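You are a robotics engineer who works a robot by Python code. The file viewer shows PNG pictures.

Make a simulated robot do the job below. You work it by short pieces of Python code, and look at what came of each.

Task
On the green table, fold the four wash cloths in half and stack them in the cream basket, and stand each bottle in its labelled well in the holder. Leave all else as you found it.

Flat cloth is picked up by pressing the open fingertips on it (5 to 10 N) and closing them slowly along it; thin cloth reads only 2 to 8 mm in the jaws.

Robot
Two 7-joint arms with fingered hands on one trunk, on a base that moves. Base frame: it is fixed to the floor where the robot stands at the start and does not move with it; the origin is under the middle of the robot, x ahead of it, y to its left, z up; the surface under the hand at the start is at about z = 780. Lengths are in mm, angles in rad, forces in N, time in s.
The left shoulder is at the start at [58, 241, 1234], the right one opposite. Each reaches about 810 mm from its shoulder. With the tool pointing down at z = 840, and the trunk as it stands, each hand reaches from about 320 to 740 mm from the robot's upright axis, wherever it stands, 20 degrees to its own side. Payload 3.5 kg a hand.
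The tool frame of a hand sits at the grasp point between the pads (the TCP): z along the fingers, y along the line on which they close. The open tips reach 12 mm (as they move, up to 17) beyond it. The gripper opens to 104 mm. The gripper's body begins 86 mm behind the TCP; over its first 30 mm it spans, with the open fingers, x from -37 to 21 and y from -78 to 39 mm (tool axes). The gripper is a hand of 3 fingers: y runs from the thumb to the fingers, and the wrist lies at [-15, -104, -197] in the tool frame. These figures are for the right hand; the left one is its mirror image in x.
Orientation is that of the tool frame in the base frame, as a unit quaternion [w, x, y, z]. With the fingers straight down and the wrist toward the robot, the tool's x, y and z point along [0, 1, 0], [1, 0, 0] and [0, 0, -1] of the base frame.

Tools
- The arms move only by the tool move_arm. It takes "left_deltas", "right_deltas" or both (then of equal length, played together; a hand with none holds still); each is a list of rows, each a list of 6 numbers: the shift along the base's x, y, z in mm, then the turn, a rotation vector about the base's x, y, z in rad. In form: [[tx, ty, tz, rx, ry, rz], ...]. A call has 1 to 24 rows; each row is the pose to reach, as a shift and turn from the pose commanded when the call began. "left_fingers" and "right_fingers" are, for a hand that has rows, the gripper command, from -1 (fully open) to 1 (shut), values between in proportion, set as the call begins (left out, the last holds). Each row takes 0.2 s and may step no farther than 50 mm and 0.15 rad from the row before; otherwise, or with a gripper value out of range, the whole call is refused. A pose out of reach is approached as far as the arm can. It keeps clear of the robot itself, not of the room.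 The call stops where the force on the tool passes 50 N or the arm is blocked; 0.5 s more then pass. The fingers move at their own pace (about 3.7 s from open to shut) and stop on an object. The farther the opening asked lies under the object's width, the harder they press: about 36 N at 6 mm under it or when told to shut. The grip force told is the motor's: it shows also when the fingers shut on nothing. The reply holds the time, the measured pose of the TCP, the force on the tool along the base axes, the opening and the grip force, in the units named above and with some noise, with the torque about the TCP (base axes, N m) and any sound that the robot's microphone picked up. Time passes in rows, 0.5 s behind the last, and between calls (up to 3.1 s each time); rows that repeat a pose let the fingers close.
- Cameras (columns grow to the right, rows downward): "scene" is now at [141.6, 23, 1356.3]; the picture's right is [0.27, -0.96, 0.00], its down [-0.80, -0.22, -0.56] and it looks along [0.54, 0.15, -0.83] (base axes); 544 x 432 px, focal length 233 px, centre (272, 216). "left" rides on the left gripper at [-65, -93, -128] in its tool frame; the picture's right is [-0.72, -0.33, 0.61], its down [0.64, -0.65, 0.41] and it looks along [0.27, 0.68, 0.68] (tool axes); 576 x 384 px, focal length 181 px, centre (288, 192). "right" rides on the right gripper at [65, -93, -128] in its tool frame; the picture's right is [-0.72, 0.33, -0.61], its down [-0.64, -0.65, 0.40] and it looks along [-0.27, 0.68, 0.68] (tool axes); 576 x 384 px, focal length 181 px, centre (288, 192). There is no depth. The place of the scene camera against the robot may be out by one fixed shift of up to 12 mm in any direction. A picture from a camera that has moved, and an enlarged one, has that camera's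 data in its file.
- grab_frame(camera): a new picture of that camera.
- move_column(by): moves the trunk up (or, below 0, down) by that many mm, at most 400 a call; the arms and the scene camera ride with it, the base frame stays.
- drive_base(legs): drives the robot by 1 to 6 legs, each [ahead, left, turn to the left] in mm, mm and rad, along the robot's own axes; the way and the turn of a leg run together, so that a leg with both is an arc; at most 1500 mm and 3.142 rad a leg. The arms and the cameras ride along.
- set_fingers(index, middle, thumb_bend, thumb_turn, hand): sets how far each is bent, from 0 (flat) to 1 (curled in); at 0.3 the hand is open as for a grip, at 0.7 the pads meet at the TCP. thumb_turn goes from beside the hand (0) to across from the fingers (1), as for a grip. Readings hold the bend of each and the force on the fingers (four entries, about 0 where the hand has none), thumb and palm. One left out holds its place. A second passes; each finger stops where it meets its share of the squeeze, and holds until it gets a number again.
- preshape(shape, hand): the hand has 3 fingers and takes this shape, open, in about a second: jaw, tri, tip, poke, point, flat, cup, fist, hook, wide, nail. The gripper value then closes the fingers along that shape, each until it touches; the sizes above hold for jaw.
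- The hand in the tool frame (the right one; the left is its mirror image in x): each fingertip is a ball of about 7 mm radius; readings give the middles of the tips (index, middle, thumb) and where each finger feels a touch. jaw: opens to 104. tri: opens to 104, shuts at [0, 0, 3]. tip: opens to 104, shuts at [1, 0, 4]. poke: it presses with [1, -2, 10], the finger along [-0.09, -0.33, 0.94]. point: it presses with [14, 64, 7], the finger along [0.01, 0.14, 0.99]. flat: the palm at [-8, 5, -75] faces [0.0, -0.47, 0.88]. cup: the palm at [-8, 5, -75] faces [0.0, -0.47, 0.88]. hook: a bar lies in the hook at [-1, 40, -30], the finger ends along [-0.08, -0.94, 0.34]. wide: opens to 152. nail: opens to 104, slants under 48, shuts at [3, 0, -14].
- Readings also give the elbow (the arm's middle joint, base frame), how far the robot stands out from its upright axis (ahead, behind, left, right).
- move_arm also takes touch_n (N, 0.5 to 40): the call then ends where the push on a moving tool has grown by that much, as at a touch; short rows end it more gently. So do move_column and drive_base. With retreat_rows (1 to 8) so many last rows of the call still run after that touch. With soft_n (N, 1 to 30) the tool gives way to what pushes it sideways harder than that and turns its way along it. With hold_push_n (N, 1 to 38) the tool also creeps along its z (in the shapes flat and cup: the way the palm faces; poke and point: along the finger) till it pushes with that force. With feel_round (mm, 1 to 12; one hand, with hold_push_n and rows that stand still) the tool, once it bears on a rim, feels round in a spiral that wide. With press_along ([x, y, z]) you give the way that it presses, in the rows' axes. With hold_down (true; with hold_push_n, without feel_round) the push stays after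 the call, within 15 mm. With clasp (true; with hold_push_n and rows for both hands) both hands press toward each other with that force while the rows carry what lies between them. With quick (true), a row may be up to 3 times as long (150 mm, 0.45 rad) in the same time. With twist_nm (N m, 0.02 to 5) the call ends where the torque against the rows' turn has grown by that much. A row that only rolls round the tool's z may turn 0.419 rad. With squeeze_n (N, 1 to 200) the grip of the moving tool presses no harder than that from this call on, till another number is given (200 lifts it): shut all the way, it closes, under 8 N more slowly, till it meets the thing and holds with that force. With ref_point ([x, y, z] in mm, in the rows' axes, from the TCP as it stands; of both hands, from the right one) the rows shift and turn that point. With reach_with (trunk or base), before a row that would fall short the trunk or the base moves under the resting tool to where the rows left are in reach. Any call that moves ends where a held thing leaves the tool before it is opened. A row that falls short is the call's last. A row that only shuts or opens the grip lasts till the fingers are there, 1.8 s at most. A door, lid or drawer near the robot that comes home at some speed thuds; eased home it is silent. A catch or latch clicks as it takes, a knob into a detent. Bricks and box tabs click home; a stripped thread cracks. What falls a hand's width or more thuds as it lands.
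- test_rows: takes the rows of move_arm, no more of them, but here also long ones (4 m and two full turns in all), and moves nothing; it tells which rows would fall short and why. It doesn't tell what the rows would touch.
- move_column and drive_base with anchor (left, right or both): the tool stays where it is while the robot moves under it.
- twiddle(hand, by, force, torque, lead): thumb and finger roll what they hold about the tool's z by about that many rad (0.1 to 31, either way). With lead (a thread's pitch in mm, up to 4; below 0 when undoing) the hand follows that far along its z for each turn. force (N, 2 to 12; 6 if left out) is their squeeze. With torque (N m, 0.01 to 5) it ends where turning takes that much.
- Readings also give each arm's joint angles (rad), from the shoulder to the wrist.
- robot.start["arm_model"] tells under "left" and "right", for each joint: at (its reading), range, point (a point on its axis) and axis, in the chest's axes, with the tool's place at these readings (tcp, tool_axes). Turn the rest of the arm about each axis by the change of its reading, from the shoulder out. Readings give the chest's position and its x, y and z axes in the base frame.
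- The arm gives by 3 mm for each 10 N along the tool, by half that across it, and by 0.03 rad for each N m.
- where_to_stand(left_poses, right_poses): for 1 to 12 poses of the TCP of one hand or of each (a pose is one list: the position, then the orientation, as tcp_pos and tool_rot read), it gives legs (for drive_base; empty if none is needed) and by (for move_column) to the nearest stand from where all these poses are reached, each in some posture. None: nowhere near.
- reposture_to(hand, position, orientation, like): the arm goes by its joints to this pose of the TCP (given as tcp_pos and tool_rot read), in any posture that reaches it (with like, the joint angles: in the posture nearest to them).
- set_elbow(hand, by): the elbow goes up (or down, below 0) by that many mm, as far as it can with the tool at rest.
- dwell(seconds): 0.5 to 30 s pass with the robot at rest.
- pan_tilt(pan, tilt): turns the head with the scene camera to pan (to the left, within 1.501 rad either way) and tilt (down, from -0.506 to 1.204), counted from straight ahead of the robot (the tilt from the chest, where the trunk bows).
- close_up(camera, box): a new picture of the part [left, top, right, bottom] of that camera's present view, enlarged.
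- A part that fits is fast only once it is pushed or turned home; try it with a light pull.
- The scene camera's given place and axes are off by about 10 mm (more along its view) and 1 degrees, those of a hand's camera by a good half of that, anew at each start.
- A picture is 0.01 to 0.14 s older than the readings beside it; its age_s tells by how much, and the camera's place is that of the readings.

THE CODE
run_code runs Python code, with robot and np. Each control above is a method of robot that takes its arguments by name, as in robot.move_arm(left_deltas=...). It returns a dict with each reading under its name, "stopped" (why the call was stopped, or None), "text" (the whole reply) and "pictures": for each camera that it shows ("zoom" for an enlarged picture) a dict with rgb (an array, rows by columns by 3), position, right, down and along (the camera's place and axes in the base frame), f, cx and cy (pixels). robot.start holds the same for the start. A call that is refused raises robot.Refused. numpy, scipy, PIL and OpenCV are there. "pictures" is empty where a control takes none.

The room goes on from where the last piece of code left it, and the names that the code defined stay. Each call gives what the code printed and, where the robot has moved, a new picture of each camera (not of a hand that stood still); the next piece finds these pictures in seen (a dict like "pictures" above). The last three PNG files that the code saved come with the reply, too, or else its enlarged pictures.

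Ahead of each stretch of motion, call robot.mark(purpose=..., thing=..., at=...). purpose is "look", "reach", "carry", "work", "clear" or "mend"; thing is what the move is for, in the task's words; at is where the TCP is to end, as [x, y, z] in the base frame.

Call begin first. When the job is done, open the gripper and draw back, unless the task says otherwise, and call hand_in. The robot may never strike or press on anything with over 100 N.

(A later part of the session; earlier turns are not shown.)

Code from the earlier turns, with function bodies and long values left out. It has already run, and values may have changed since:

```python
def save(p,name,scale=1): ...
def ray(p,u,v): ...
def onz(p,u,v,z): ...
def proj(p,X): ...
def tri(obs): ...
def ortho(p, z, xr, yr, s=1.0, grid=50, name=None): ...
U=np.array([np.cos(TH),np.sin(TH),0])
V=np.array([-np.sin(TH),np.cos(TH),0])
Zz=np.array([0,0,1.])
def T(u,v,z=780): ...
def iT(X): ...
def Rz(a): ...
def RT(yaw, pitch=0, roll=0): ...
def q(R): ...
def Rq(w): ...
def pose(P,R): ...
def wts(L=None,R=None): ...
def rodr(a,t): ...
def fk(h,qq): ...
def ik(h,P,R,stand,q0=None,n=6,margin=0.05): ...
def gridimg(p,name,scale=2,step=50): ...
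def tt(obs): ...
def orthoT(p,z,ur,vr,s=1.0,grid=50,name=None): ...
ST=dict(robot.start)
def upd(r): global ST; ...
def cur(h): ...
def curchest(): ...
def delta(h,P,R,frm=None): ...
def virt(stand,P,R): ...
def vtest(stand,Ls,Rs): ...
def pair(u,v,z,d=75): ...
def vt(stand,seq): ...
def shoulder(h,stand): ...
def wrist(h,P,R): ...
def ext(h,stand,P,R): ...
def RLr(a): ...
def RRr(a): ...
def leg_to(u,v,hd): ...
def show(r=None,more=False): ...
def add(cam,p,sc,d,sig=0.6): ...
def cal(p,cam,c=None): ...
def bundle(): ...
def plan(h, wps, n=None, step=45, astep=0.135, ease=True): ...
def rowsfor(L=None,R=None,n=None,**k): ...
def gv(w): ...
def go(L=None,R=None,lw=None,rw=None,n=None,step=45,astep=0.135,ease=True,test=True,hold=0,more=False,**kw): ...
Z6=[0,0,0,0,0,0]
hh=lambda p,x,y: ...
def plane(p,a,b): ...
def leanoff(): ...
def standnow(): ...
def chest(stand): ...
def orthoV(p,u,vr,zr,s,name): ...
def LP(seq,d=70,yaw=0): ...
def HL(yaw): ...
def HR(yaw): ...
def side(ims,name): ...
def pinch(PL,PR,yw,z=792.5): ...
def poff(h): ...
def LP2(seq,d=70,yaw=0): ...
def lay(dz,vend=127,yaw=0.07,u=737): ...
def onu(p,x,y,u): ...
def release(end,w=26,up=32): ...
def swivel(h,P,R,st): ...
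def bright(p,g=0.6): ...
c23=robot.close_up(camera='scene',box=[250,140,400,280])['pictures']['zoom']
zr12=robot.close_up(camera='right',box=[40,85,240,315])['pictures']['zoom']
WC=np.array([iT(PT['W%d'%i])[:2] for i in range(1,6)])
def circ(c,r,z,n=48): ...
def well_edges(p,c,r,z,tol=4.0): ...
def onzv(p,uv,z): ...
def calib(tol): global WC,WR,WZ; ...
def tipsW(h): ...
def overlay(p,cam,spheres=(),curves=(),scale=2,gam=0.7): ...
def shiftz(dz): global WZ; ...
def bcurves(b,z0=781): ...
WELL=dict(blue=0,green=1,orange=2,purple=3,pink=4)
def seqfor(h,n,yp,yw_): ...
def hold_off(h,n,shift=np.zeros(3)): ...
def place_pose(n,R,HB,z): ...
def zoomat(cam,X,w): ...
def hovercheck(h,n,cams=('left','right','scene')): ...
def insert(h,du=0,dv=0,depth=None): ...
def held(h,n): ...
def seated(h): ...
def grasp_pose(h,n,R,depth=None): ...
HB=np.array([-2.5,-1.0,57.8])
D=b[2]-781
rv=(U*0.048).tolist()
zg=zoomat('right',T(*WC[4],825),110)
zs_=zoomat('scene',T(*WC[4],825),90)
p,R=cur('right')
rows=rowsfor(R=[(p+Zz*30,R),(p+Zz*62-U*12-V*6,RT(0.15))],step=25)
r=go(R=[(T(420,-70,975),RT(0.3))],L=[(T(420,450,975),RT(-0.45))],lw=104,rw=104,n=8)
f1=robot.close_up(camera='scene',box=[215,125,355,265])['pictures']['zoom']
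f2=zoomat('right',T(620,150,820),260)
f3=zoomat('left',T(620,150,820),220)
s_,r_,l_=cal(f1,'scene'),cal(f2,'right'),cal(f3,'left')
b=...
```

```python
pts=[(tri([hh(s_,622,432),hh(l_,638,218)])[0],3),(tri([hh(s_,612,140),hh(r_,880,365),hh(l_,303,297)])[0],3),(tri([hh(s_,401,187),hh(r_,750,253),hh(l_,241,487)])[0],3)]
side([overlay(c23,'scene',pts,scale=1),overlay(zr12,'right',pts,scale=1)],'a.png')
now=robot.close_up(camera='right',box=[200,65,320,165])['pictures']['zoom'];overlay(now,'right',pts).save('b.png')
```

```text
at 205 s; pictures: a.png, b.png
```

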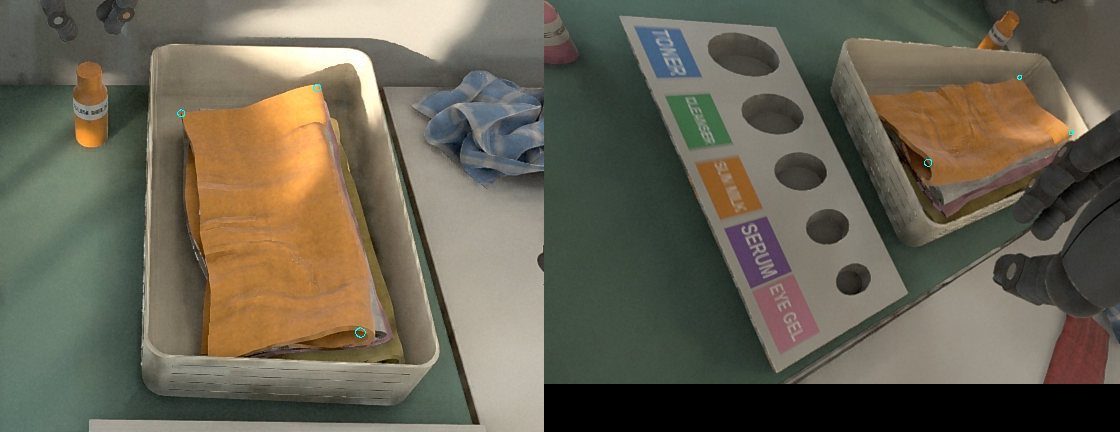

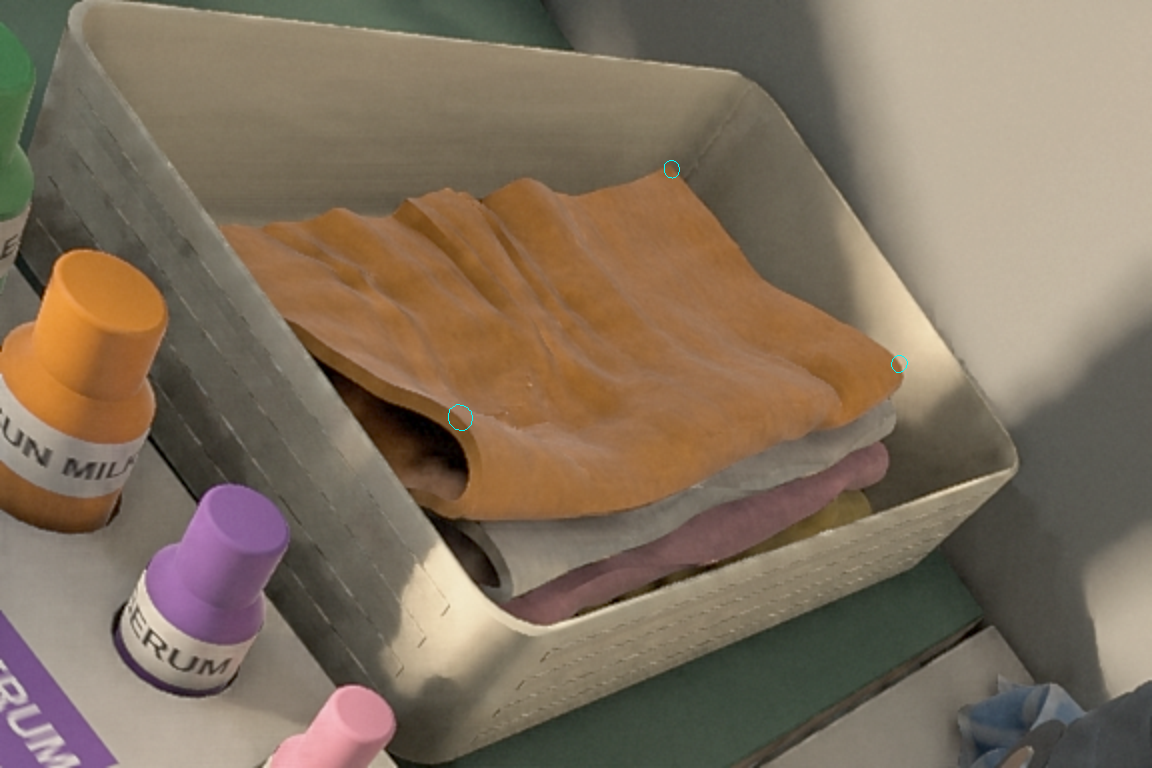

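Request:
hand_in()

```text
Handed in.
```

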